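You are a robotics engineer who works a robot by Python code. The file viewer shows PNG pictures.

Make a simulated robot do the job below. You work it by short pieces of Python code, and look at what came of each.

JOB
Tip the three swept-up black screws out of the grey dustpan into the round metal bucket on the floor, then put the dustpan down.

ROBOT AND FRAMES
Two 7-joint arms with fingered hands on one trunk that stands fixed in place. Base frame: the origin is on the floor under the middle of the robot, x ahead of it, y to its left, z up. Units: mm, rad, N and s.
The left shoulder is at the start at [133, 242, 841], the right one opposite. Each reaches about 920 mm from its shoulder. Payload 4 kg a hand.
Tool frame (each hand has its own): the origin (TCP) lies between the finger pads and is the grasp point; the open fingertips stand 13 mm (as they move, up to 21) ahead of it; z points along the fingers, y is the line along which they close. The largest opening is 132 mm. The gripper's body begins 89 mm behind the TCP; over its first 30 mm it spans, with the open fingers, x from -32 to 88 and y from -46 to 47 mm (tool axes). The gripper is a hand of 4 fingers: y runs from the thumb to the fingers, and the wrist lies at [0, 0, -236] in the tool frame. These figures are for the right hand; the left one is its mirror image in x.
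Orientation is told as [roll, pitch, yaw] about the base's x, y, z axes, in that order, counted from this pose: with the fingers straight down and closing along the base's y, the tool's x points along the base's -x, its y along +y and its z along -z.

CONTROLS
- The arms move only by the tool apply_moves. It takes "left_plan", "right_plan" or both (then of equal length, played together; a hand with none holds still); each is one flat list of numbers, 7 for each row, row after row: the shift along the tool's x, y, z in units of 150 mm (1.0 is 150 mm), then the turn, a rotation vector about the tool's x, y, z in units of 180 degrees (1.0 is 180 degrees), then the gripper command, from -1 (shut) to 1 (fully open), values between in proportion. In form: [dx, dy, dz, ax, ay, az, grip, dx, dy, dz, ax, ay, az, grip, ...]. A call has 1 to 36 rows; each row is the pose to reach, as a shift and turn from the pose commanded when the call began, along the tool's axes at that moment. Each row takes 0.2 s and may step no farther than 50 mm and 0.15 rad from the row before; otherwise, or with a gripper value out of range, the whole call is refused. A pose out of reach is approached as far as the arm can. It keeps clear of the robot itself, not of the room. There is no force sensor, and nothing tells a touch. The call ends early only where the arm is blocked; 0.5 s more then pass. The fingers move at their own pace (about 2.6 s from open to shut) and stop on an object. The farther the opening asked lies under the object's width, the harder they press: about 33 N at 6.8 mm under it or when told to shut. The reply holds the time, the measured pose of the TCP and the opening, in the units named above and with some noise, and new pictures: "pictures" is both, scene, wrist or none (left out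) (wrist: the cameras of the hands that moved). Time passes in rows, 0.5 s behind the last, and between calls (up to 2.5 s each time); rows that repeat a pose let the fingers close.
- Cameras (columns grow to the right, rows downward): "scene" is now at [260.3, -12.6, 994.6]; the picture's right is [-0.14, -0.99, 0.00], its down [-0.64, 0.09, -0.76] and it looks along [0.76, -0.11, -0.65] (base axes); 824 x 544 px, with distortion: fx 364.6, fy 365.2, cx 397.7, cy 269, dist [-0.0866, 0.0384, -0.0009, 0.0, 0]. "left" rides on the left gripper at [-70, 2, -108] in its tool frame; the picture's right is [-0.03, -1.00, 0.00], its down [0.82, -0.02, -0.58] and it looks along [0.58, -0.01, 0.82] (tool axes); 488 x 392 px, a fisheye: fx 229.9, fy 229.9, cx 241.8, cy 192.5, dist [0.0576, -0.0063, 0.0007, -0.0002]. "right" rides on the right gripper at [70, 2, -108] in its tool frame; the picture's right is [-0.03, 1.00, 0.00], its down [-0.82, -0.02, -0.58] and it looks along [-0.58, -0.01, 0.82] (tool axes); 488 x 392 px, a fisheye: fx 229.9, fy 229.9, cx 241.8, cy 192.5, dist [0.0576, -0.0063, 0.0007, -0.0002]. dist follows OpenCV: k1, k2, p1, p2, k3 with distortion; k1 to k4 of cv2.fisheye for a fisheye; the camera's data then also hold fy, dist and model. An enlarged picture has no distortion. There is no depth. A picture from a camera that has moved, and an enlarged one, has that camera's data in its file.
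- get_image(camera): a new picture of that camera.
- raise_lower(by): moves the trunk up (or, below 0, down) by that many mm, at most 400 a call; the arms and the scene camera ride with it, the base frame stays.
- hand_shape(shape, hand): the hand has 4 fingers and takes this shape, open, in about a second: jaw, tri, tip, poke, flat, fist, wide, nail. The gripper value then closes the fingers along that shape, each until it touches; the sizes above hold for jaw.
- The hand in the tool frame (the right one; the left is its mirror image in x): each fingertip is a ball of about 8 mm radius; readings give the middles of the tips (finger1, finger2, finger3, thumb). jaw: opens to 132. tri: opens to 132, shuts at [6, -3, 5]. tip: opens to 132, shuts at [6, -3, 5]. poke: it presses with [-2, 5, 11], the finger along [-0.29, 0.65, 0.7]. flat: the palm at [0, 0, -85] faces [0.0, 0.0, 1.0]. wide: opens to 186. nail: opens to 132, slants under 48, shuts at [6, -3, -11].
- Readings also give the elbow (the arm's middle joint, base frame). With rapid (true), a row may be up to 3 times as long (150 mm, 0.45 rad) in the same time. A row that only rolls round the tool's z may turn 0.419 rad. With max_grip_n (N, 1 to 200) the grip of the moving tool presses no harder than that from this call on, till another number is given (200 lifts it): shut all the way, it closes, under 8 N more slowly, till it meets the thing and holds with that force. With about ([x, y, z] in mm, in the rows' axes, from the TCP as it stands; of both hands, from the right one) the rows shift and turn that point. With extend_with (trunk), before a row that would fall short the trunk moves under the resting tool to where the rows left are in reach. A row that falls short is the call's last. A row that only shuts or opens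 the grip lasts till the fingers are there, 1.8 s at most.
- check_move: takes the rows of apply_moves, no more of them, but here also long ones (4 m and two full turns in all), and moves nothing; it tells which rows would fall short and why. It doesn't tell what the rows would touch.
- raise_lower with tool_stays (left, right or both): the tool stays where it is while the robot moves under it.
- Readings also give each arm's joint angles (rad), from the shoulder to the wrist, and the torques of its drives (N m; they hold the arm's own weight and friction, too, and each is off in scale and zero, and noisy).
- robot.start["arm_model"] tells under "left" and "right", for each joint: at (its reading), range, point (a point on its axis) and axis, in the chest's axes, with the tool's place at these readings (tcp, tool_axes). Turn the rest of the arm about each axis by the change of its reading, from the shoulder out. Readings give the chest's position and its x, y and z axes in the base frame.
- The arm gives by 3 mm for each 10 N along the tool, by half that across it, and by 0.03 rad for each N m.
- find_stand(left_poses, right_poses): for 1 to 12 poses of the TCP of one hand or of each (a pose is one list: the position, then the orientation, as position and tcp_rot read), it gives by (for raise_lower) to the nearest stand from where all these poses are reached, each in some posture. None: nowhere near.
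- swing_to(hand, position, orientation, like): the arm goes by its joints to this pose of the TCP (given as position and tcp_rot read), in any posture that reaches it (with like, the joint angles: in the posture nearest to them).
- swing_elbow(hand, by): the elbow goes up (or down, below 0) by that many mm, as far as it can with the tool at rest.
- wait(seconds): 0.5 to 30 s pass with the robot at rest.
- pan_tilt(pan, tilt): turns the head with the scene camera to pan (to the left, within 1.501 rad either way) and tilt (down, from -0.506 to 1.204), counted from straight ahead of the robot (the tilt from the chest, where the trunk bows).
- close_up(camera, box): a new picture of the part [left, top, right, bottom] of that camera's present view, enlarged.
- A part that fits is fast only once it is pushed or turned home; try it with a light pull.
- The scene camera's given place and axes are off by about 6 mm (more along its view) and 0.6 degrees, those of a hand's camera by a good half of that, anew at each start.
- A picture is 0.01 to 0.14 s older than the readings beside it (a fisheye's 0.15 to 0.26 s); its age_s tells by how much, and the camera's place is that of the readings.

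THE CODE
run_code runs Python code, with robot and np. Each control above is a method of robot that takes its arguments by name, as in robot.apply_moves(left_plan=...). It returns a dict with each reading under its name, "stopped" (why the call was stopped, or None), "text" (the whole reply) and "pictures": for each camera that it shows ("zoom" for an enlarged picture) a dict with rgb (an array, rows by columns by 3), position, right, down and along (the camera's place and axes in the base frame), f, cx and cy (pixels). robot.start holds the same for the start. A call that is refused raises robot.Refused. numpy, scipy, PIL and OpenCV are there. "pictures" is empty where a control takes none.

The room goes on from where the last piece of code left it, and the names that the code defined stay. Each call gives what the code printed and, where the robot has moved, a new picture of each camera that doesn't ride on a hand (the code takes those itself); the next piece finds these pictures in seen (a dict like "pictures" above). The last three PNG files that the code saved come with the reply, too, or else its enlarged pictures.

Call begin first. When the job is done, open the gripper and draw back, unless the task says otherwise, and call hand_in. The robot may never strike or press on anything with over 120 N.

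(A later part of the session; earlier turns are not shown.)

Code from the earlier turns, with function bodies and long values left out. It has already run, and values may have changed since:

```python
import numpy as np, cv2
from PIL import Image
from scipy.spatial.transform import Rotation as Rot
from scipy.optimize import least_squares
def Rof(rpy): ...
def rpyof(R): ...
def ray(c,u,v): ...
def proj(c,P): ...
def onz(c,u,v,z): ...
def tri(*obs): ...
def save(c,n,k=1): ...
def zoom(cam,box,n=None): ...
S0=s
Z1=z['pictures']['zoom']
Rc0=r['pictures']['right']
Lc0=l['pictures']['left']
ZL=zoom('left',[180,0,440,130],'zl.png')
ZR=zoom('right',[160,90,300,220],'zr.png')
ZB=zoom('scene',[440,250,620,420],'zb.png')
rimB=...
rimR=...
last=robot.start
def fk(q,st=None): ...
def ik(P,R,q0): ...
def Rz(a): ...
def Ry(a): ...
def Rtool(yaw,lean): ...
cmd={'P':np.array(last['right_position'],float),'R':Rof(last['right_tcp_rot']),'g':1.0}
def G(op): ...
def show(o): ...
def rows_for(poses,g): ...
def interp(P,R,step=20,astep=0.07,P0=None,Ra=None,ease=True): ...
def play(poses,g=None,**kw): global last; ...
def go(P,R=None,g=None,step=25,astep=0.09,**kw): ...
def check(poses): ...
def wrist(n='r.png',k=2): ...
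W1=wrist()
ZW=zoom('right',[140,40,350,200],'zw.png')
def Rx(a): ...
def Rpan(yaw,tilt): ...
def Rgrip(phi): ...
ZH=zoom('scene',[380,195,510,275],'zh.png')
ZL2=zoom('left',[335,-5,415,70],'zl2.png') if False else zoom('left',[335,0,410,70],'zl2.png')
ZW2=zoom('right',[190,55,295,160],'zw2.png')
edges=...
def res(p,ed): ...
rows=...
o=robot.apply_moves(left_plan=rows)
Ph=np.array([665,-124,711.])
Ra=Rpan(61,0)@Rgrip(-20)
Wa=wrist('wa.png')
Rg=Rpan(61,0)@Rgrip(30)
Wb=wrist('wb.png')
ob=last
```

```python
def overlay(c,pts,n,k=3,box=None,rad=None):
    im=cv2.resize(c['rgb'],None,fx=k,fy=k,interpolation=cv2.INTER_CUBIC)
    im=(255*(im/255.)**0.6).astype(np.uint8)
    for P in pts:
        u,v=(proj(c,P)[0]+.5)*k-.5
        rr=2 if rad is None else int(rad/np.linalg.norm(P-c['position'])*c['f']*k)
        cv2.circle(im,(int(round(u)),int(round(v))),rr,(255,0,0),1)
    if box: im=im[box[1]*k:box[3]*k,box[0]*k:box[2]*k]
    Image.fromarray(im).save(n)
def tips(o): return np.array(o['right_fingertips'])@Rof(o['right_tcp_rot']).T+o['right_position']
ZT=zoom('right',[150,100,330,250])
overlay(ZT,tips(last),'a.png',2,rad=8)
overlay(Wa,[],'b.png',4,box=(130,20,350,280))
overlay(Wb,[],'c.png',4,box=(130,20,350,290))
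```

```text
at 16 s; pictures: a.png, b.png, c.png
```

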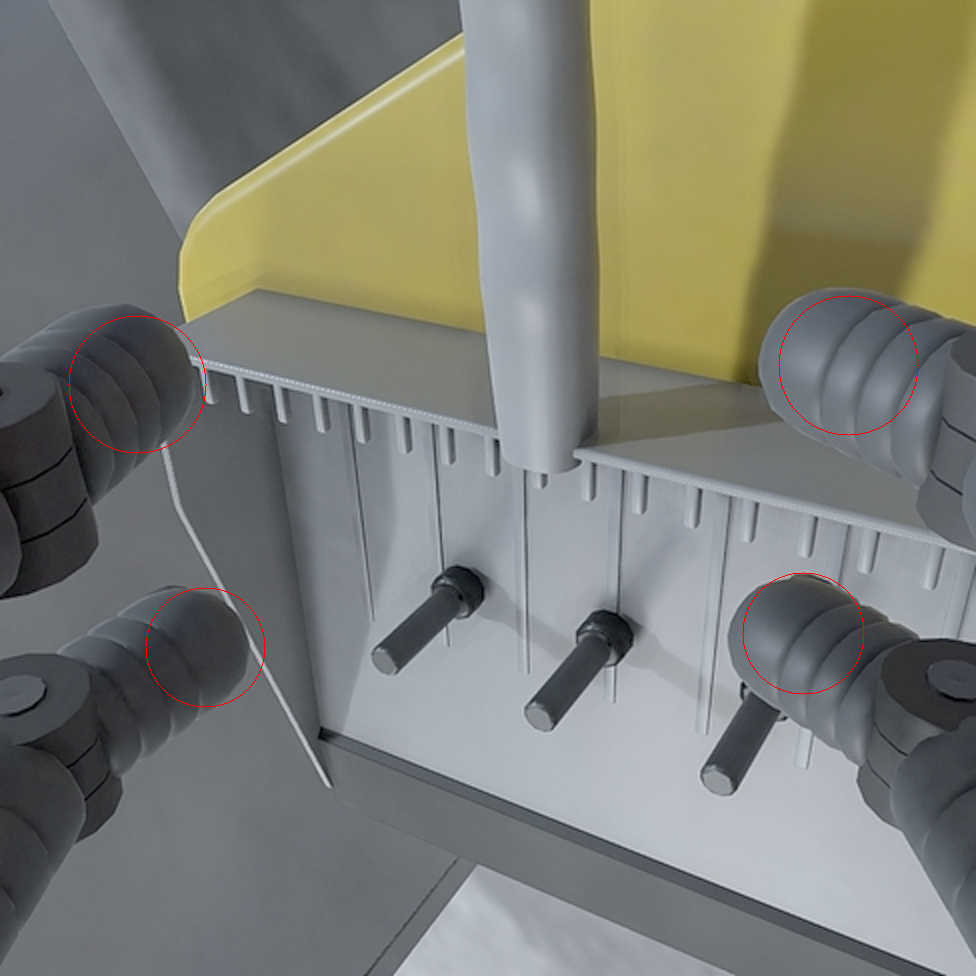

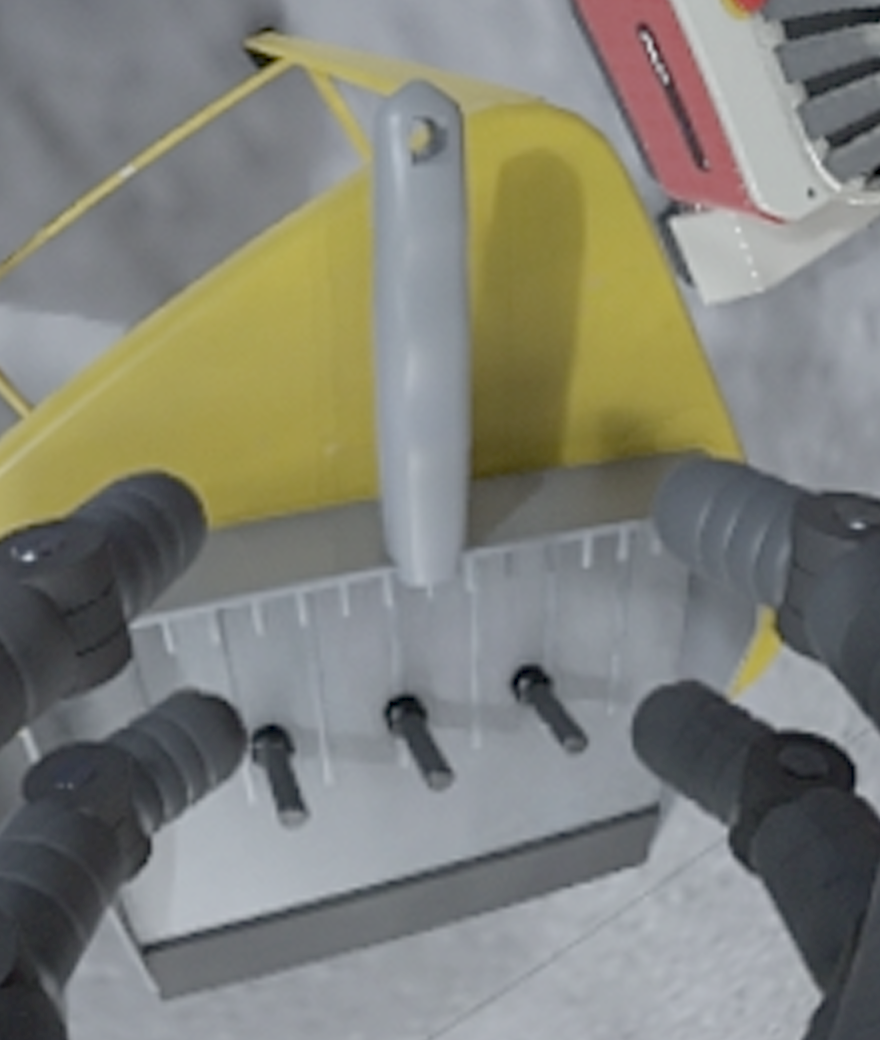

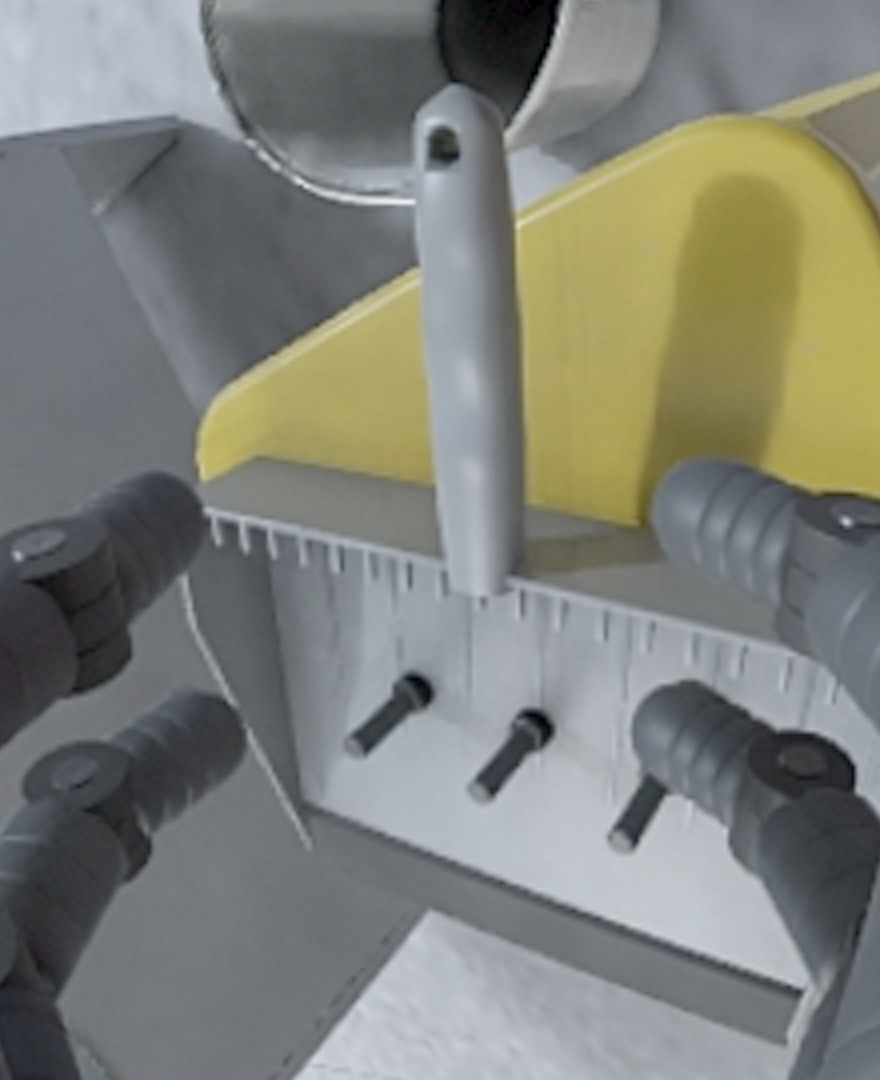

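```python
def cb(u,v): return (130+(u+.5)/4-.5,20+(v+.5)/4-.5)
def h2(u,v): return ((u+.5)/2-.5,(v+.5)/2-.5)
# base (unzoomed) camera of each picture, for the mount frame
def mk(c,base,kind): return dict(c=c,B=np.array([base['right'],base['down'],base['along']]).T,kind=kind)
V={'Z1':mk(Z1,S0,0),'ZH':mk(ZH,S0,0),'ZB':mk(ZB,S0,0),'S0':mk(S0,S0,0),
   'ZL':mk(ZL,Lc0,1),'ZL2':mk(ZL2,Lc0,1),
   'ZR':mk(ZR,Rc0,2),'ZW':mk(ZW,W1,2),'ZW2':mk(ZW2,W1,2),'W1':mk(W1,W1,2),'Wa':mk(Wa,Wa,2),'Wb':mk(Wb,Wb,2),'ZT':mk(ZT,Wb,2),'Rc0':mk(Rc0,Rc0,2)}
def adj(v,e):
    c=dict(v['c']);B=v['B'];x=e[6*v['kind']:6*v['kind']+6]
    Q=Rot.from_rotvec(B@np.radians(x[3:])).as_matrix()
    c['position']=np.array(c['position'])+B@x[:3]
    for k in('right','down','along'): c[k]=Q@np.array(c[k])
    return c
pts={
'hole':[('ZH',638,252),('ZL2',313,350),('ZW2',239,128),('Wa',*cb(427,139)),('Wb',*cb(443,147))],
'tip':[('ZH',700,291),('ZW2',238,38),('Wa',*cb(417,80)),('Wb',*cb(455,85))],
's1':[('Z1',329,227),('ZL',116,209),('Wa',*cb(574,741)),('ZT',*h2(720,778)),('ZW',301,380)],
's2':[('Z1',373,176),('ZL',143,157),('Wa',*cb(440,779)),('ZT',*h2(541,714)),('ZW',241,382)],
's3':[('Z1',413,131),('ZL',176,92),('Wa',*cb(293,817)),('ZT',*h2(386,659)),('ZW',182,383)],
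'nbt':[('Z1',421,357),('ZL',128,298),('ZW',422,318)],
'fbt':[('Z1',586,102),('ZL',284,60),('ZW',62,328)],
'nbb':[('Z1',425,433),('ZW',410,263),('Wa',*cb(703,450))],
'fbb':[('Z1',584,172),('ZW',71,272),('ZT',*h2(258,289))],
'nlip':[('Z1',42,324),('ZL',13,213),('Wa',*cb(647,864)),('Wb',*cb(787,1043))],
'flip':[('Z1',281,111),('Wa',*cb(161,1000))],
'fside':[('Z1',296,108),('ZT',*h2(330,786))],
}
names=list(pts)
edg=[('ZH',edges[0][1]),('ZW2',edges[1][1]),('ZL2',edges[2][1]),
     ('Wa',[cb(373,200),cb(373,300),cb(377,400),cb(381,480),cb(465,200),cb(468,300),cb(471,400),cb(470,480)]),
     ('Wb',[cb(416,200),cb(423,300),cb(429,400),cb(435,480),cb(511,200),cb(519,300),cb(522,400),cb(524,480)])]
tp=tips(ob); tipobs=[(tp[0],h2(836,362)),(tp[1],h2(791,632)),(tp[2],h2(191,646)),(tp[3],h2(126,379))]
X0=np.array([tri(*[(V[n]['c'],u,v) for n,u,v in pts[k]])[0] for k in names])
def resB(x,ret=False):
    e=x[:18];C={k:adj(v,e) for k,v in V.items()};X=x[23:].reshape(-1,3);p=x[18:23];out=[]
    for k,P in zip(names,X):
        for n,u,v in pts[k]:
            o,d=ray(C[n],u,v); out+=list(np.cross(P-o,d))
    out+=res(p,[(C[n],q) for n,q in edg])
    for P,(u,v) in tipobs:
        o,d=ray(C['ZT'],u,v); out+=list(np.cross(P-o,d)*1.5)
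    out+=list(e/np.r_[[5,5,7],[.5]*3,[2.5]*3,[.3]*3,[2.5]*3,[.3]*3])
    return np.array(out)
fB=least_squares(resB,np.r_[np.zeros(18),689,708,633,717,11,X0.ravel()],loss='soft_l1')
E=fB.x[:18];print(E.reshape(3,6),'rms',fB.fun.std());print('handle',fB.x[18:23])
PT=dict(zip(names,fB.x[23:].reshape(-1,3)))
for k in PT: print(k,PT[k].round(1))
C={k:adj(v,E) for k,v in V.items()}
rimA=[h2(14,130),h2(45,175),h2(100,197),h2(160,190),h2(238,90),h2(241,40)]
rimb=[h2(362,20),h2(367,70),h2(395,115),h2(440,137),h2(541,75),h2(545,30)]
def resk(p):
    out=[]
    for n,q in(('ZB',rimB),('ZR',rimR),('Wa',rimA),('Wb',rimb)):
        for u,v in q:
            P=onz(C[n],u,v,p[2]); out.append(np.hypot(*(P[:2]-p[:2]))-p[3])
    return out
f=least_squares(resk,[830,-400,300,150]);print('bucket',f.x,np.round(f.fun))
for n,q in(('ZB',rimB),('ZR',rimR)):
    print(n,least_squares(lambda p:[np.hypot(*(onz(C[n],u,v,f.x[2])[:2]-p[:2]))-p[2] for u,v in q],[830,-400,150]).x)
```

```text
[[-1.12   5.018  0.561 -1.048  0.236 -0.442]
 [-0.608  1.64   2.126 -0.745 -0.038 -0.356]
 [ 2.063  0.538  0.71   0.124 -0.211 -0.027]] rms 0.5444530679461588
handle [687.294 692.233 632.914 701.987  11.57 ]
hole [ 633.6 -179.1  709.7]
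tip [ 627.  -191.3  703.2]
s1 [683.4  16.8 697.2]
s2 [727.6  -7.5 697.7]
s3 [772.  -31.8 697.7]
nbt [581.2 -21.  698. ]
fbt [ 794.2 -136.7  697.8]
nbb [580.5 -21.4 650.9]
fbb [ 794.  -138.   649.6]
nlip [684.6 167.5 649.7]
flip [899.8  52.6 647.6]
fside [891.7  41.6 653.7]
bucket [ 845.72  -416.219  300.924  158.655] [ 2.  2.  3.  2.  2.  1.  2.  1.  0. -1. -1.  3.  3.  3.  5. -3. -3. -2.
 -2. -1. -1.  2.  1.  3.  1.  1.  1.  0. -1. -1. -1. -4. -0. -3. -3.  0.
 -5. -7. -5.  6. -2.]
ZB [ 846.269 -414.706  160.872]
ZR [ 847.855 -415.49   158.634]
at 16 s; pictures: none, as the robot has not moved
```

```python
BK=np.array([846,-416,301.])
hp=fB.x[18:23]; A=np.array([hp[0],-80,hp[1]]);B=np.array([hp[2],-180,hp[3]]);ax=(B-A)/np.linalg.norm(B-A)
Hp=A+ax*50; YAW=61.5
Rgr=Ry(4.5)@Rgrip(28)        # tool in pan axes
Rg=Rpan(YAW,0)@Rgr
Pg=Hp-2.5*Rg[:,2]
lipW=(PT['nlip']+PT['flip'])/2; lipW[2]=650
Lp=Rpan(YAW,0).T@(lipW-Pg); print('grasp',Pg,'lip in pan axes',Lp)
q,e=ik(Pg,Rg,np.array(last['right_joint angles']));print(q,e)
for yaw in (45,55,62,70):
    qq=q
    for tilt in (0,20,40,55,70):
        Rp=Rpan(yaw,tilt); lip=BK+[0,0,50]-Rz(yaw)@[35,0,0]; P=lip-Rp@Lp
        qq,e=ik(P,Rp@Rgr,qq); print('   yaw',yaw,'tilt',tilt,P.round(),qq.round(2),round(e,1))
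go(Pg-40*Rg[:,2],Rg,g=G(52),step=15); robot.wait(seconds=0.5)
Wc=robot.get_image(camera='right')['pictures']['right']
z=zoom('right',[160,60,320,240],'a.png')
z=zoom('scene',[350,150,530,290],'b.png')
```

```text
grasp [ 662.546 -123.053  698.702] lip in pan axes [266.72   -2.713 -48.702]
[ 2.446  0.398 -1.896  1.755  1.457 -1.536 -1.348] 0.004075456079720286
   yaw 45 tilt 0 [ 631. -627.  400.] [ 2.    1.12 -2.26  1.34  1.08 -0.75 -1.74] 0.0
   yaw 45 tilt 20 [ 654. -604.  488.] [ 2.17  0.94 -2.3   1.33  1.15 -1.21 -1.86] 0.0
   yaw 45 tilt 40 [ 697. -561.  560.] [ 2.16  0.62 -2.32  1.06  1.24 -1.53 -2.06] 0.0
   yaw 45 tilt 55 [ 739. -519.  597.] [ 2.01  0.29 -2.34  0.53  1.25 -1.68 -2.37] 0.1
   yaw 45 tilt 70 [ 787. -471.  618.] [ 1.87  0.07 -2.38  0.18  1.12 -1.73 -2.64] 42.3
   yaw 55 tilt 0 [ 671. -662.  400.] [ 1.9   1.06 -2.17  1.08  1.33 -0.61 -2.2 ] 0.1
   yaw 55 tilt 20 [ 689. -635.  488.] [ 2.12  0.93 -2.26  1.19  1.14 -1.05 -2.1 ] 0.0
   yaw 55 tilt 40 [ 724. -585.  560.] [ 2.16  0.66 -2.32  1.05  1.15 -1.39 -2.18] 0.0
   yaw 55 tilt 55 [ 759. -536.  597.] [ 2.07  0.38 -2.35  0.73  1.16 -1.56 -2.36] 0.0
   yaw 55 tilt 70 [ 798. -480.  618.] [ 1.86  0.07 -2.4   0.18  1.09 -1.61 -2.68] 20.0
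   yaw 62 tilt 0 [ 702. -681.  400.] [ 1.75  0.99 -1.94  0.82  1.56 -0.6  -2.66] 0.1
   yaw 62 tilt 20 [ 717. -652.  488.] [ 2.01  0.94 -2.09  1.06  1.11 -0.99 -2.32] 0.0
   yaw 62 tilt 40 [ 746. -598.  560.] [ 2.1   0.71 -2.18  1.03  1.01 -1.34 -2.31] 0.0
   yaw 62 tilt 55 [ 774. -545.  597.] [ 2.06  0.46 -2.24  0.82  0.99 -1.52 -2.4 ] 0.0
   yaw 62 tilt 70 [ 806. -486.  618.] [ 1.85  0.09 -2.29  0.19  0.94 -1.53 -2.71] 4.9
   yaw 70 tilt 0 [ 740. -699.  400.] [ 1.63  0.9  -1.66  0.61  1.57 -0.63 -2.98] 21.1
   yaw 70 tilt 20 [ 751. -668.  488.] [ 1.86  0.9  -1.83  0.86  1.1  -0.91 -2.63] 0.0
   yaw 70 tilt 40 [ 772. -611.  560.] [ 2.    0.75 -1.96  0.98  0.85 -1.27 -2.48] 0.0
   yaw 70 tilt 55 [ 793. -554.  597.] [ 2.01  0.55 -2.05  0.89  0.77 -1.47 -2.49] 0.0
   yaw 70 tilt 70 [ 816. -491.  618.] [ 1.93  0.28 -2.13  0.6   0.71 -1.57 -2.6 ] 0.0
t 18.3 stopped None pos [648.1, -113.0, 734.4] rot [-0.492, 0.08, 1.071] open 52.2
  q [2.496, 0.386, -1.845, 1.77, 1.517, -1.599, -1.342] tq [18.94, 1.05, 9.87, -2.41, -0.57, -0.13, -0.15] elbow [440.5, -351.0, 985.3] chest [117.5, -0.1, 847.6]
at 19 s; pictures: scene, a.png, b.png
```

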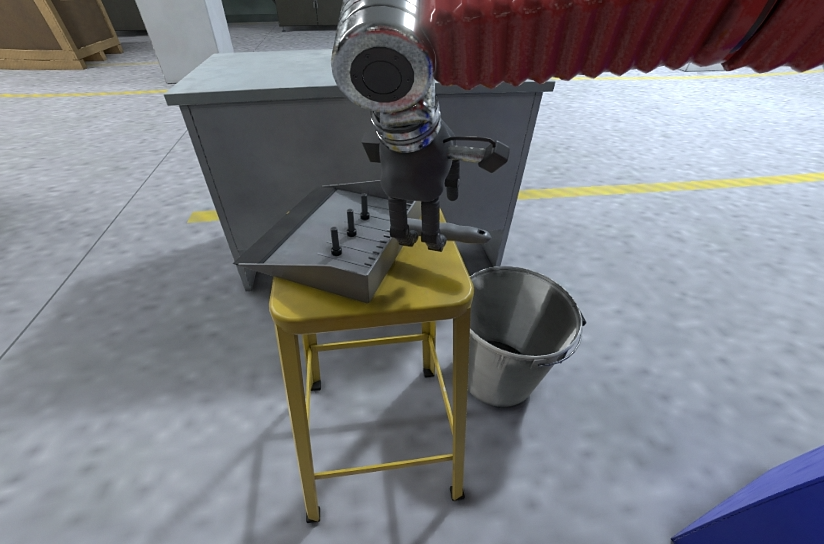

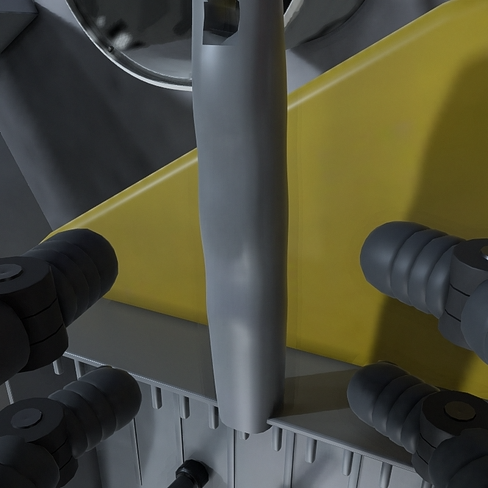

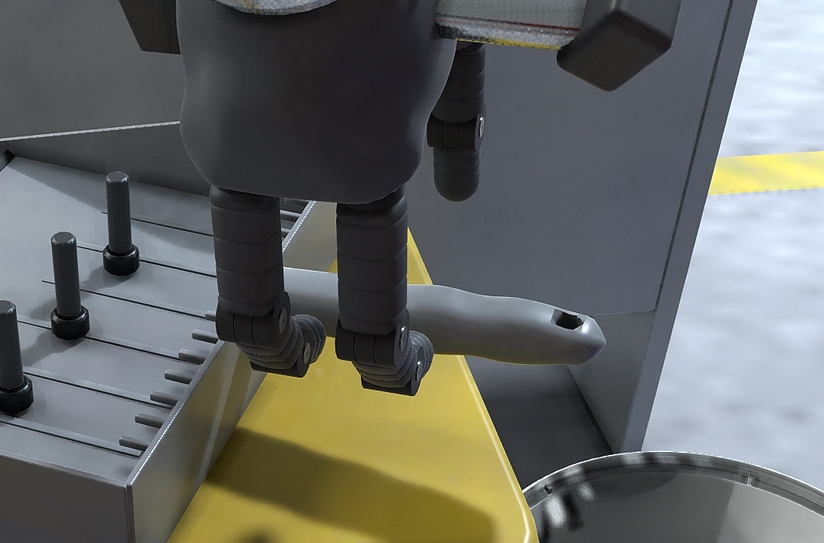

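```python
go(Pg,Rg,g=G(52),step=8)
play([(Pg,Rg)]*3,g=G(32)); robot.wait(seconds=0.5)
Wd=robot.get_image(camera='right')['pictures']['right']
z=zoom('right',[170,90,310,240],'a.png'); Zd=z
z=zoom('scene',[350,170,510,290],'b.png')
zl=robot.get_image(camera='left')['pictures']['left']; save(zl,'c.png',2)
```

```text
t 20.8 stopped None pos [663.1, -125.0, 699.2] rot [-0.492, 0.08, 1.071] open 52.2
  q [2.447, 0.398, -1.897, 1.759, 1.457, -1.539, -1.346] tq [19.26, 0.26, 10.31, -1.65, -0.6, -0.15, -0.12] elbow [445.0, -352.2, 967.7] chest [117.7, 0.7, 847.3]
t 22.5 stopped None pos [663.0, -124.9, 699.3] rot [-0.492, 0.08, 1.071] open 31.6
  q [2.447, 0.398, -1.897, 1.759, 1.457, -1.539, -1.346] tq [19.26, 0.42, 9.93, -1.4, -0.56, -0.17, -0.15] elbow [445.0, -352.2, 967.7] chest [117.7, 0.7, 847.3]
at 23 s; pictures: scene, a.png, b.png, c.png
```

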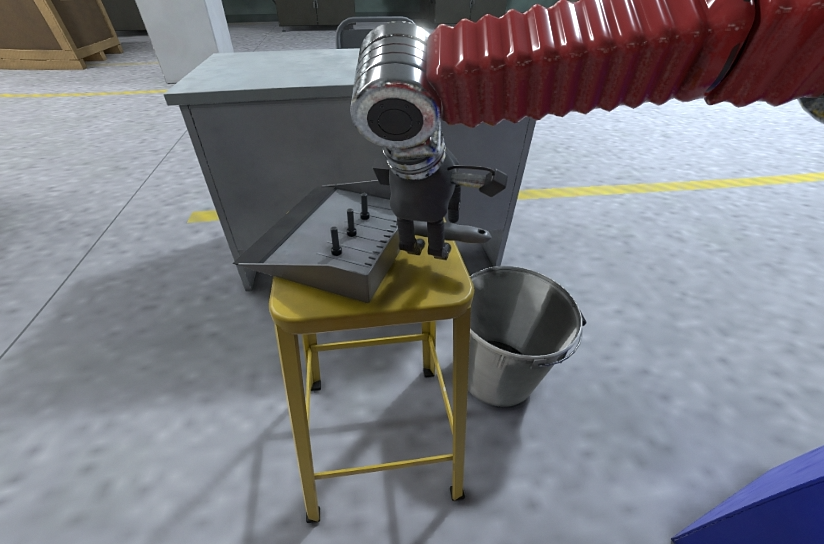

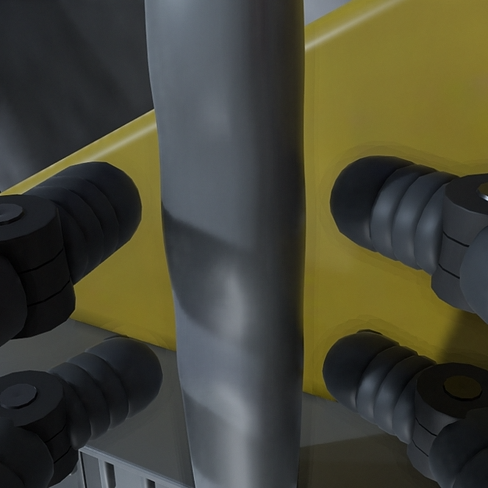

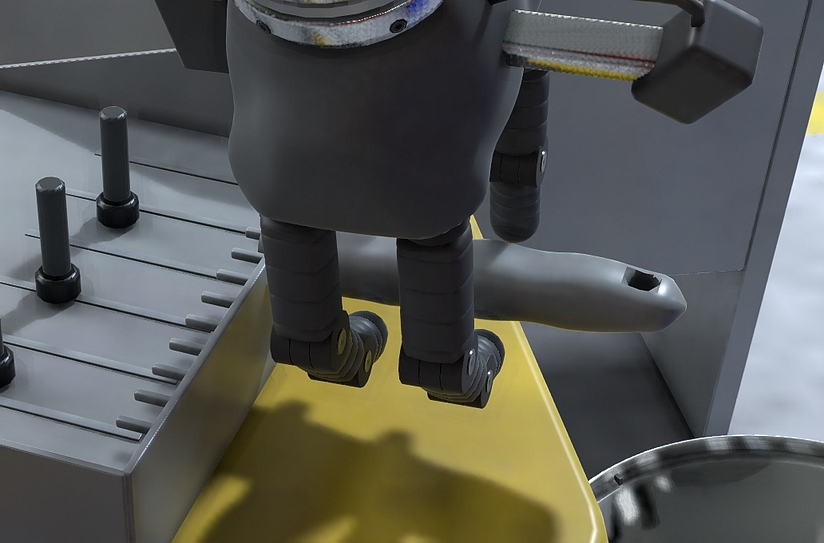

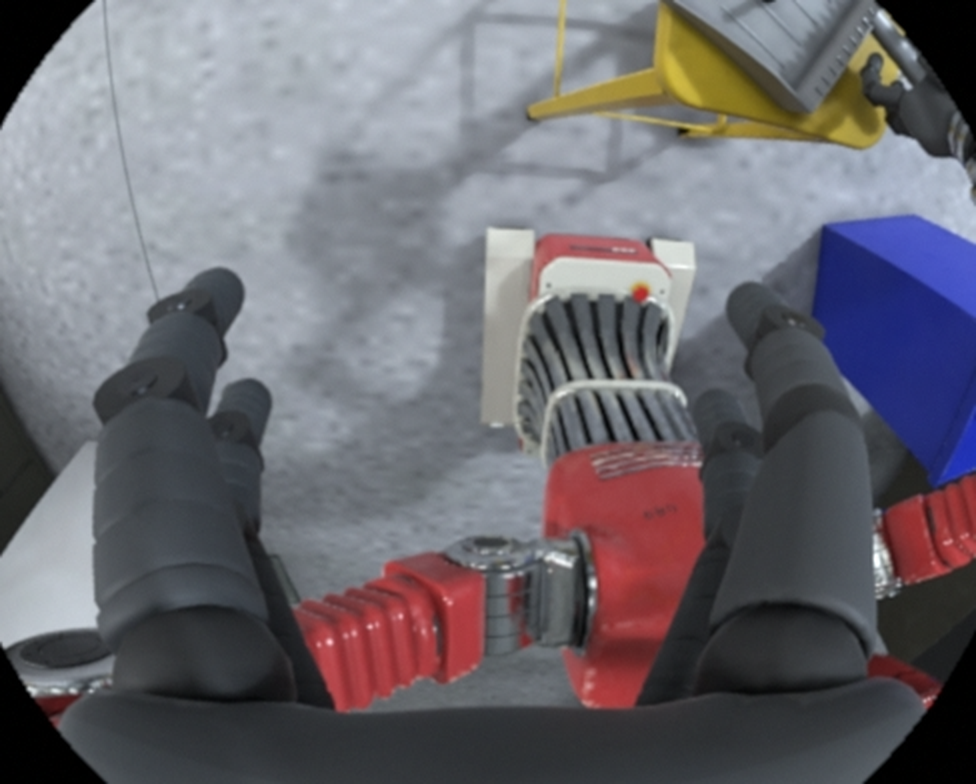

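```python
play([(Pg,Rg)]*5,g=G(21))
print(last['right_fingertips'])
play([(Pg,Rg)]*6,g=-1)
print(last['right_fingertips'])
robot.wait(seconds=0.5)
We=wrist('c.png')
z=zoom('right',[170,90,310,240],'a.png')
z=zoom('scene',[220,150,510,340],'b.png')
```

```text
t 24.7 stopped None pos [662.9, -124.9, 698.9] rot [-0.484, 0.082, 1.073] open 24.5
  q [2.445, 0.4, -1.894, 1.756, 1.464, -1.538, -1.353] tq [19.86, 1.06, 10.59, -2.46, -0.93, -0.28, -0.16] elbow [446.4, -355.4, 967.0] chest [117.8, 0.7, 847.3]
[[18.0, 18.2, 3.9], [-18.3, 17.7, 3.8], [-17.5, -17.9, 4.5], [18.3, -17.6, 5.0]]
t 26.0 stopped None pos [662.7, -124.9, 699.4] rot [-0.476, 0.08, 1.074] open 24.6
  q [2.445, 0.401, -1.892, 1.752, 1.47, -1.539, -1.358] tq [19.14, 0.53, 9.58, -2.14, -0.99, -0.25, -0.12] elbow [447.7, -355.2, 965.4] chest [117.7, 0.7, 847.3]
[[18.2, 17.0, 3.3], [-17.8, 17.5, 2.6], [-17.9, -16.7, 3.6], [18.2, -17.1, 3.9]]
at 27 s; pictures: scene, c.png, a.png, b.png
```

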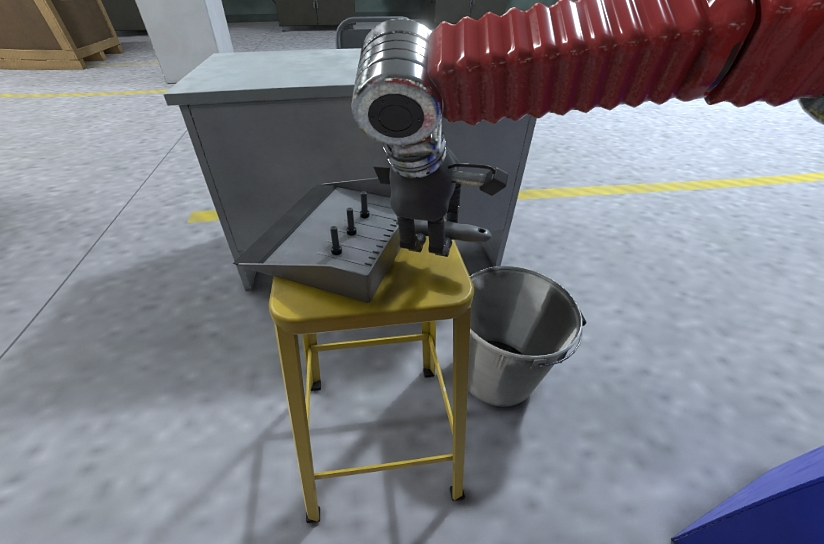

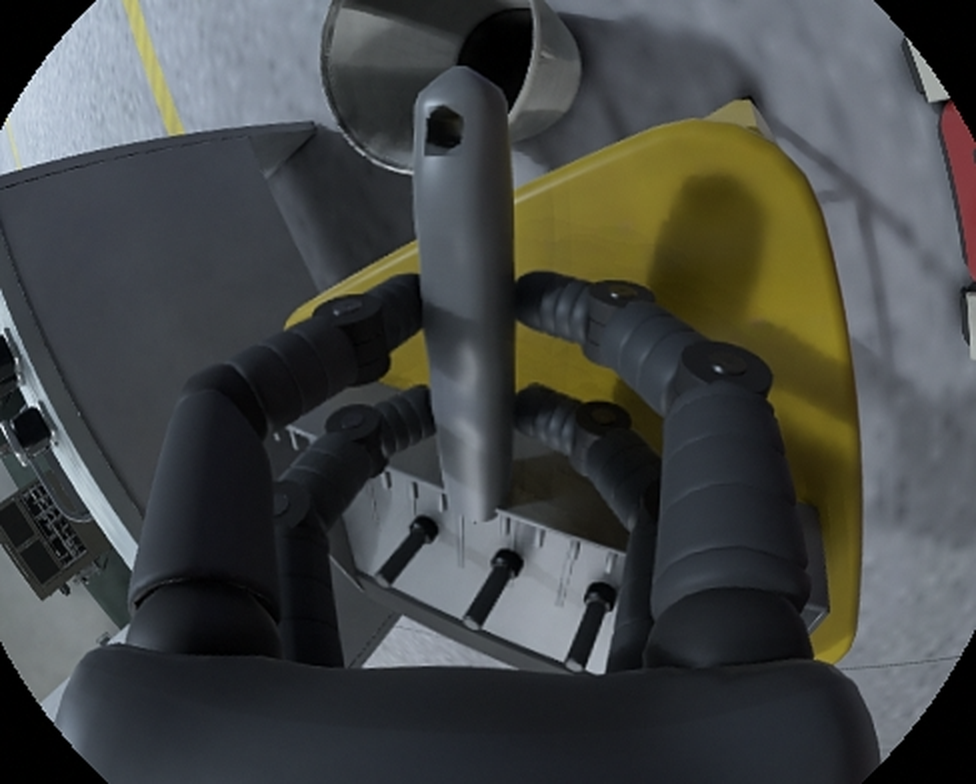

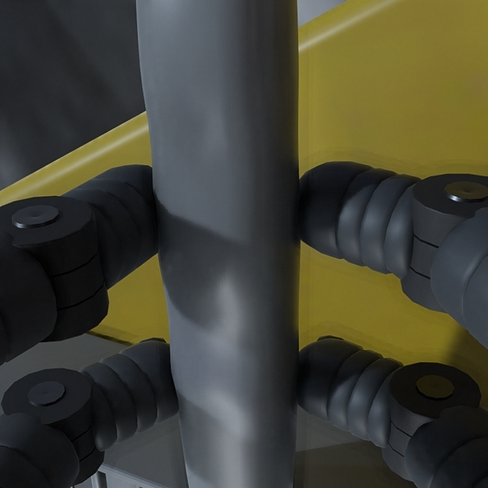

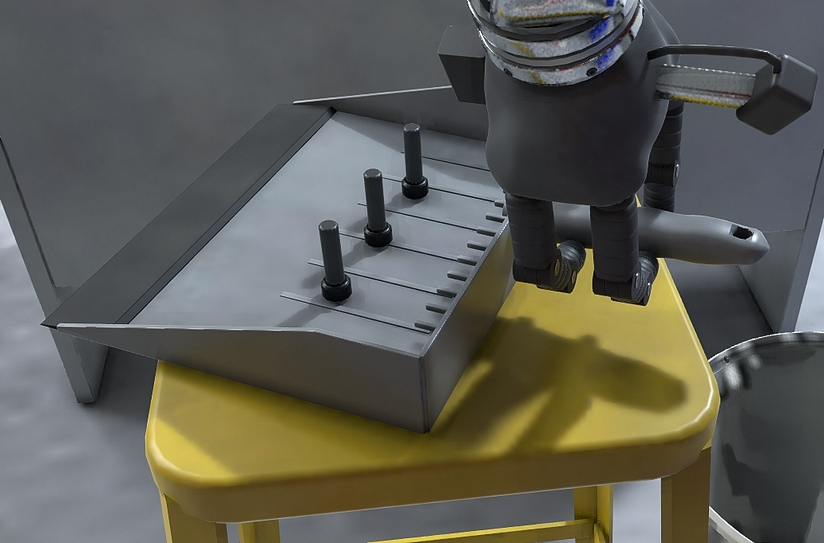

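```python
go(Pg+[0,0,20],Rg,step=4)
print(last['right_fingertips'])
robot.wait(seconds=0.7)
Wf=wrist('c.png')
Z2=zoom('scene',[220,150,510,340],'b.png')
```

```text
t 28.3 stopped None pos [663.5, -124.4, 720.5] rot [-0.484, 0.086, 1.073] open 25.2
  q [2.471, 0.403, -1.869, 1.74, 1.491, -1.569, -1.382] tq [20.51, 0.04, 11.29, -2.31, -1.03, -0.16, -0.06] elbow [441.8, -353.4, 976.6] chest [117.7, 0.7, 847.3]
[[18.2, 17.0, 3.3], [-17.8, 17.5, 2.6], [-18.4, -15.0, 2.3], [18.4, -15.9, 2.6]]
at 29 s; pictures: scene, c.png, b.png
```

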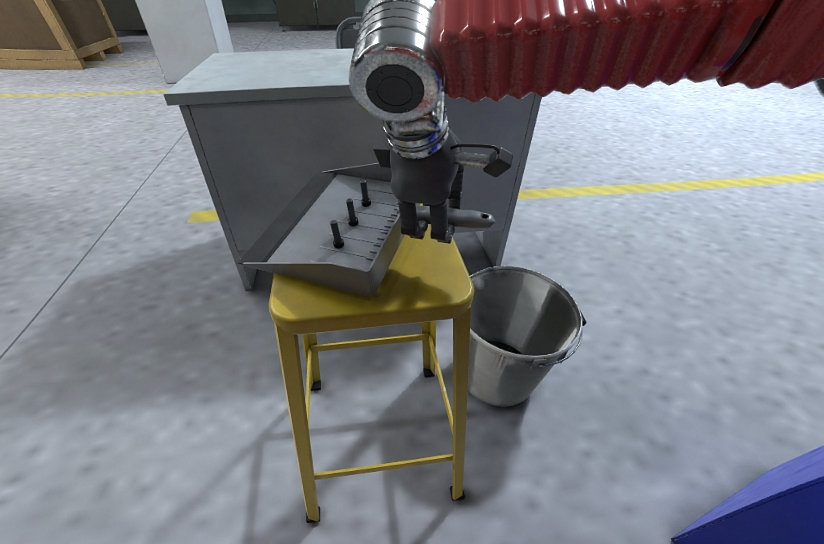

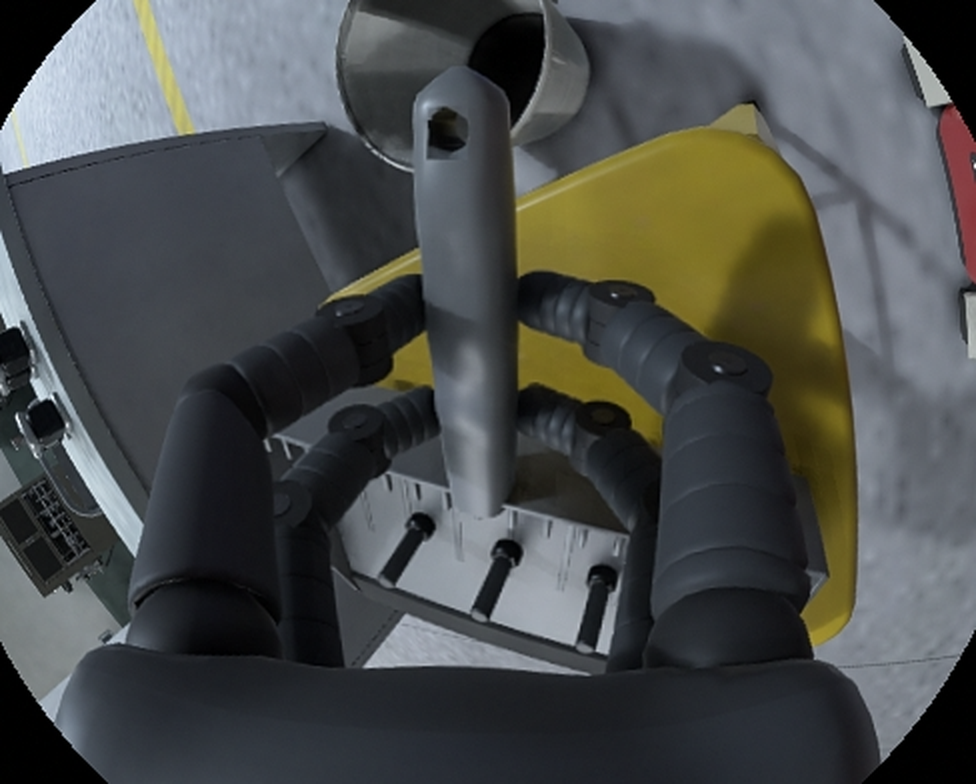

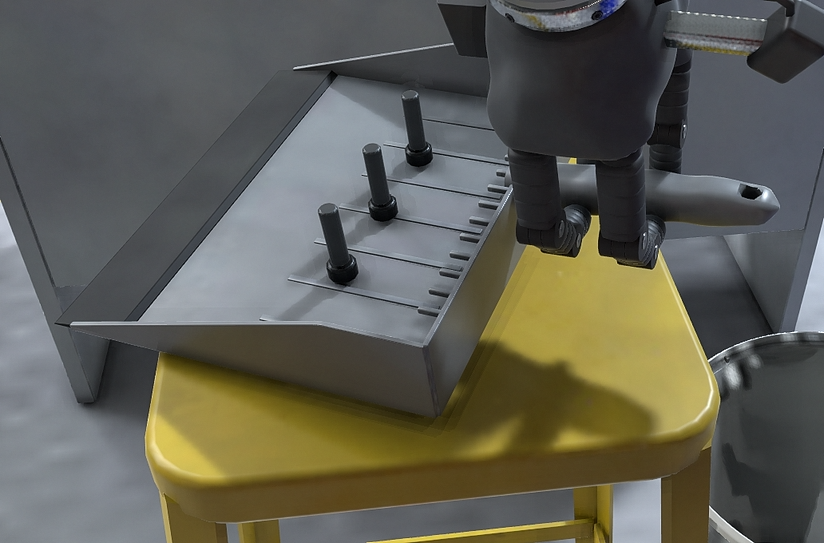

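```python
def fix(c,cam):
    kind={'scene':0,'left':1,'right':2}[cam]
    return adj(mk(c,c,kind),E)
def fixz(z,base,cam):
    kind={'scene':0,'left':1,'right':2}[cam]
    return adj(mk(z,base,kind),E)
Rp0=Rpan(YAW,0)
MP={k:Rp0.T@(PT[k]-Hp) for k in PT}   # pan model about the grip point on the handle axis
def panpose(obs,P0,Ra):
    def r_(x):
        Rm=Ra@Rot.from_rotvec(x[3:]).as_matrix();out=[]
        for c,k,u,v in obs:
            o,d=ray(c,u,v);out+=list(np.cross(P0+x[:3]+Rm@MP[k]-o,d))
        return out+list(x[:3]/10)
    f=least_squares(r_,np.zeros(6),loss='soft_l1');Rm=Ra@Rot.from_rotvec(f.x[3:]).as_matrix();P=P0+f.x[:3]
    print('pan at',P,'roll,pitch,yaw',Rot.from_matrix(Rm).as_euler('xyz',degrees=True),'rms',np.std(f.fun).round(2))
    print({k:(P+Rm@MP[k]).round().tolist() for k in('nbb','fbb','nlip','flip')})
    return P,Rm
c=fixz(Z2,S0,'scene');w=fix(Wf,'right')
panpose([(c,'s1',328,208),(c,'s2',371,148),(c,'s3',410,94),(c,'nbt',425,346),(c,'nbb',437,416),(c,'nlip',56,323),(c,'fside',295,68),(c,'hole',751,191),(c,'tip',779,208),
 (w,'s1',*h2(586,647)),(w,'s2',*h2(480,615)),(w,'s3',*h2(385,582)),(w,'hole',*h2(447,133))],cmd['P'],Rp0)
go(Pg+[0,0,30],Rg,step=4)
print(last['right_fingertips'])
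robot.wait(seconds=0.7)
Wf=wrist('c.png')
Z2=zoom('scene',[220,150,510,340],'b.png')
```

```text
pan at [ 661.484 -123.948  720.92 ] roll,pitch,yaw [-6.977  2.473 61.747] rms 0.52
{'nbb': [582.0, -27.0, 659.0], 'fbb': [796.0, -141.0, 687.0], 'nlip': [686.0, 162.0, 648.0], 'flip': [901.0, 50.0, 676.0]}
t 30.1 stopped None pos [662.3, -125.7, 729.8] rot [-0.491, 0.076, 1.074] open 25.3
  q [2.485, 0.41, -1.859, 1.745, 1.494, -1.578, -1.384] tq [20.79, 1.21, 11.31, -2.33, -1.0, -0.26, 0.01] elbow [441.2, -356.5, 981.9] chest [117.8, 0.7, 847.3]
[[18.2, 17.0, 3.3], [-17.8, 17.5, 2.6], [-18.4, -15.0, 2.3], [18.4, -15.9, 2.6]]
at 31 s; pictures: scene, c.png, b.png
```

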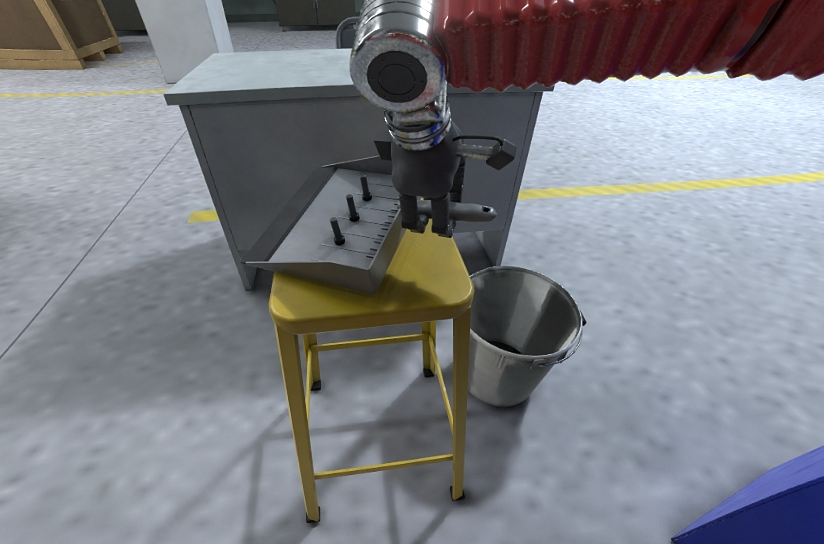

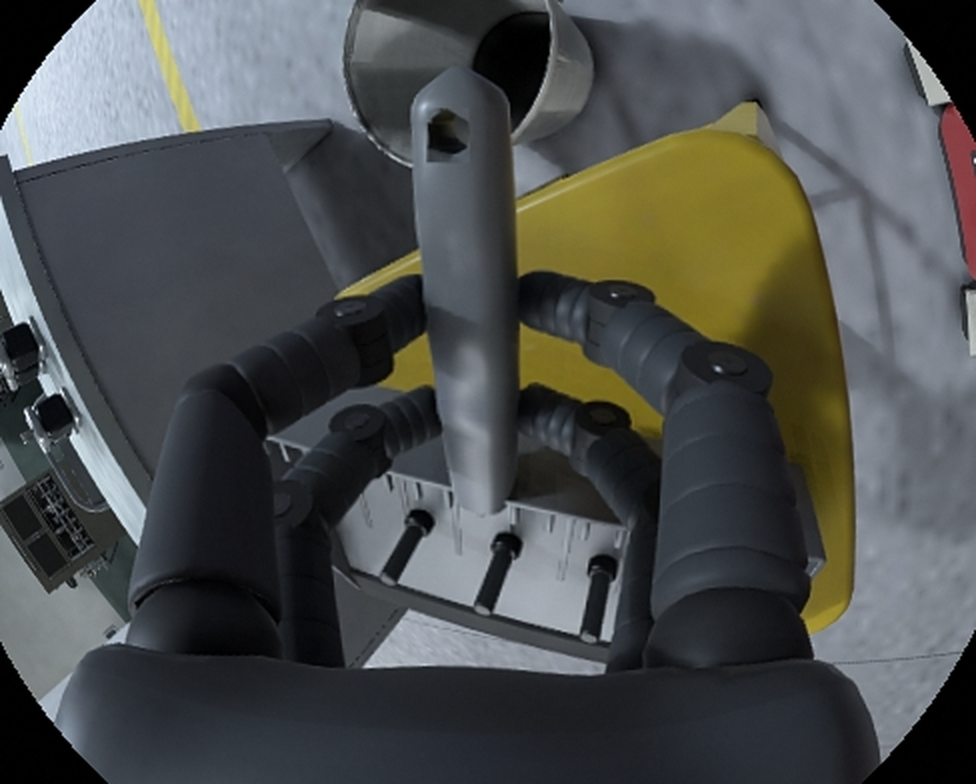

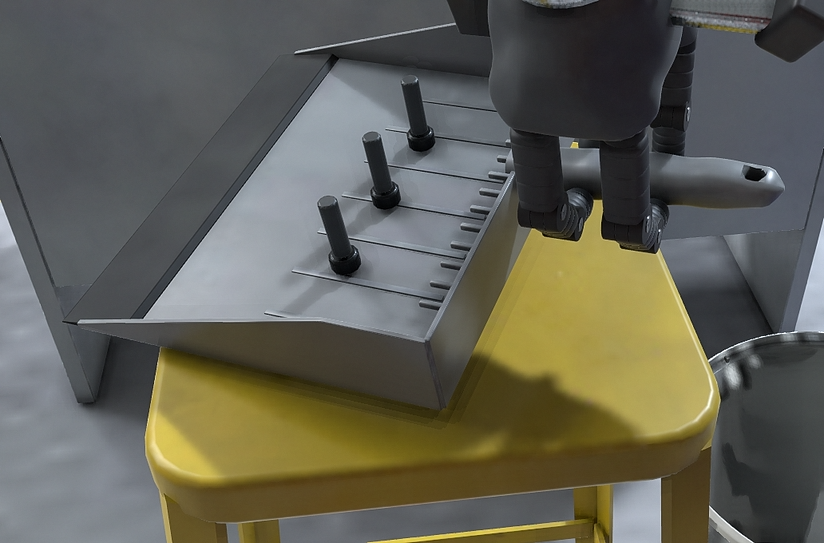

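```python
go(Pg+[0,0,0.5],Rg,step=4)
print(last['right_fingertips'])
robot.wait(seconds=0.5)
Z2=zoom('scene',[220,150,510,340],'b.png')
Rg0=Ry(4.5)@Rgrip(0)
L0=np.array([266.7,0,-48.7])
def pose6(P,R): return [float(x) for x in list(P)+list(rpyof(R))]
for yaw in (20,35,50,62):
  for roll in (0,-15):
    for tl in (45,55,65):
        ps=[]
        for tilt,rl,dz in ((0,0,90),(25,roll/2,50),(tl,roll,20)):
            Rp=Rpan(yaw,tilt)@Rx(rl); lip=BK+[0,0,dz]-Rz(yaw)@[40,0,0]; ps.append(pose6(lip-Rp@L0,Rp@Rg0))
        o=robot.find_stand(right_poses=ps); print(yaw,roll,tl,o['text'][:200].replace('\n',' | '))
```

```text
t 33.4 stopped None pos [661.7, -124.6, 701.7] rot [-0.476, 0.069, 1.069] open 24.8
  q [2.447, 0.41, -1.883, 1.758, 1.468, -1.538, -1.351] tq [17.3, -0.39, 8.83, -1.21, -0.49, -0.09, -0.46] elbow [445.5, -353.1, 969.2] chest [117.5, 0.6, 847.4]
[[17.7, 17.0, 2.6], [-18.3, 14.7, 1.8], [-18.8, -18.5, 4.3], [18.1, -17.2, 3.9]]
20 0 45 by: None
20 0 55 by: None
20 0 65 by: None
20 -15 45 by: None
20 -15 55 by: None
20 -15 65 by: None
35 0 45 by: None
35 0 55 by: None
35 0 65 by: None
35 -15 45 by: None
35 -15 55 by: None
35 -15 65 by: None
50 0 45 by: None
50 0 55 by: None
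50 0 65 by: None
50 -15 45 by: None
50 -15 55 by: None
50 -15 65 by: None
62 0 45 by: None
62 0 55 by: None
62 0 65 by: None
62 -15 45 by: None
62 -15 55 by: None
62 -15 65 by: None
at 34 s; pictures: scene, b.png
```

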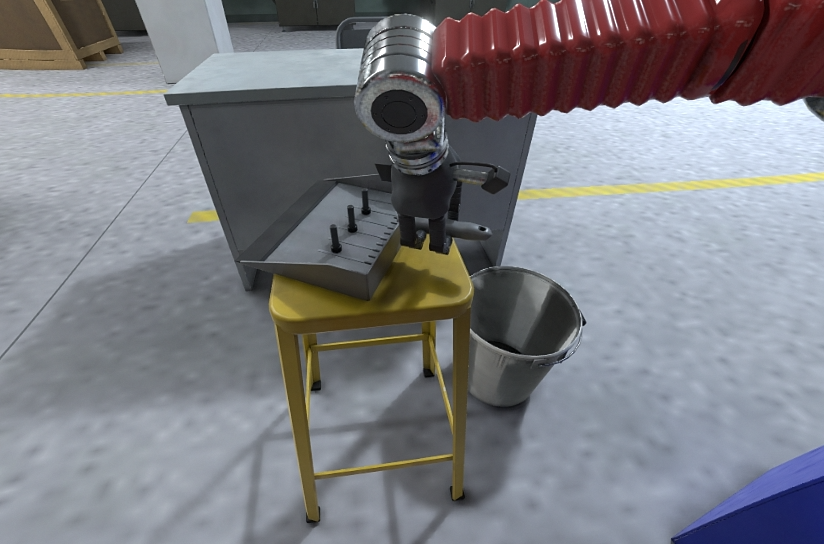

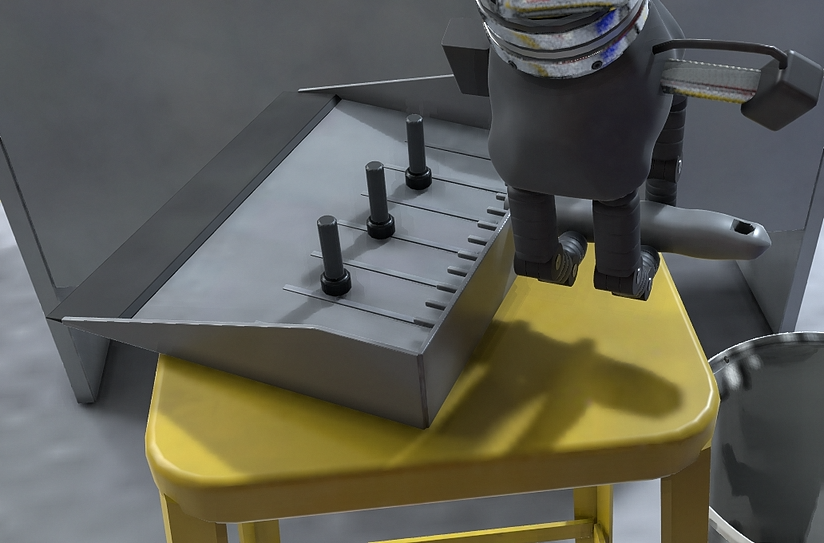

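```python
c=fixz(Z2,S0,'scene');w=fix(Wf,'right')
P_,R_=panpose([(c,'s1',327,201),(c,'s2',371,136),(c,'s3',409,79),(c,'nbt',427,340),(c,'nbb',442,409),(c,'nlip',63,321),(c,'fside',296,52),(c,'hole',756,174),(c,'tip',784,188),
 (w,'s1',*h2(590,637)),(w,'s2',*h2(483,608)),(w,'s3',*h2(387,579)),(w,'hole',*h2(447,133))],Pg+[0,0,30],Rp0)
P_,R_=panpose([(c,'s1',327,220),(c,'s2',374,166),(c,'s3',414,118),(c,'nbt',420,354),(c,'nbb',425,429),(c,'nlip',47,318),(c,'fside',299,90),(c,'hole',743,227),(c,'tip',771,244)],Hp,Rp0)
for uv in [(160,362),(147,440),(718,400),(625,160)]: print(onz(c,*uv,648))
# handle width seen from different sides
def width(c,pairs):
    for (a,b) in pairs:
        out=[]
        for u,v in (a,b):
            o,d=ray(c,u,v);n=np.cross(ax,d);n/=np.linalg.norm(n);out.append((o-A)@n)
        o,d=ray(c,(a[0]+b[0])/2,(a[1]+b[1])/2)
        t=np.linalg.lstsq(np.c_[ax,-d],o-A,rcond=None)[0][0]
        dl=Rp0.T@(-d)
        print('  s',round(t),'w',round(abs(out[0]-out[1]),1),'view roll',round(np.degrees(np.arctan2(dl[1],dl[2]))))
print('ZW2');width(C['ZW2'],[((191,130),(289,130)),((195,200),(290,200)),((200,270),(290,270)),((205,330),(289,330))])
print('ZH');width(C['ZH'],[((215,171),(200,274)),((305,182),(290,290)),((365,194),(350,294)),((435,199),(420,309)),((498,213),(483,313))])
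print('Zd');width(fixz(Zd,Wd,'right'),[((149,50),(304,50)),((160,150),(304,150)),((166,250),(305,250)),((177,340),(303,340)),((187,420),(301,420))])
```

```text
pan at [ 661.328 -124.277  730.186] roll,pitch,yaw [-9.648  3.484 61.608] rms 0.5
{'nbb': [584.0, -30.0, 662.0], 'fbb': [796.0, -143.0, 701.0], 'nlip': [688.0, 159.0, 648.0], 'flip': [902.0, 48.0, 686.0]}
pan at [ 663.174 -123.961  702.359] roll,pitch,yaw [-2.601  0.057 60.986] rms 0.28
{'nbb': [583.0, -22.0, 651.0], 'fbb': [795.0, -140.0, 661.0], 'nlip': [689.0, 166.0, 650.0], 'flip': [903.0, 49.0, 659.0]}
[648.669 105.022 648.   ]
[595.425 104.828 648.   ]
[ 586.53  -162.526  648.   ]
[ 806.4   -167.596  648.   ]
ZW2
  s 107 w 20.8 view roll 1
  s 88 w 22.0 view roll 1
  s 64 w 23.0 view roll 1
  s 40 w 23.6 view roll 1
ZH
  s 17 w 23.4 view roll 54
  s 38 w 24.2 view roll 54
  s 52 w 22.3 view roll 54
  s 68 w 24.2 view roll 55
  s 82 w 21.8 view roll 55
Zd
  s 94 w 23.4 view roll 30
  s 79 w 23.6 view roll 30
  s 60 w 24.9 view roll 29
  s 40 w 24.6 view roll 29
  s 19 w 24.3 view roll 28
at 34 s; pictures: none, as the robot has not moved
```

```python
def held(Hpos,yaw,tilt,roll):
    # tool pose for handle point Hpos, with hand rolled by 'roll' (deg) back about the handle axis
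    Rm=Rpan(yaw,tilt)@Ry(4.5)@Rgrip(28-roll)
    return np.array(Hpos)-2.5*Rm[:,2],Rm
go(*held(Hp+[0,0,28],YAW,-2.5,10),step=4,astep=0.03)
print(last['right_fingertips'])
robot.wait(seconds=1.0)
Wf=wrist('c.png')
Z2=zoom('scene',[220,150,510,340],'b.png')
```

```text
t 36.6 stopped None pos [663.8, -125.5, 728.8] rot [-0.316, 0.038, 1.075] open 24.9
  q [2.447, 0.442, -1.813, 1.646, 1.628, -1.555, -1.494] tq [21.62, -0.02, 11.87, -2.05, -0.87, 0.04, 0.01] elbow [440.5, -369.3, 972.8] chest [115.9, -0.5, 848.9]
[[17.7, 17.3, 3.7], [-17.6, 18.2, 5.2], [-18.2, -13.9, 2.3], [18.1, -13.8, 2.0]]
at 38 s; pictures: scene, c.png, b.png
```

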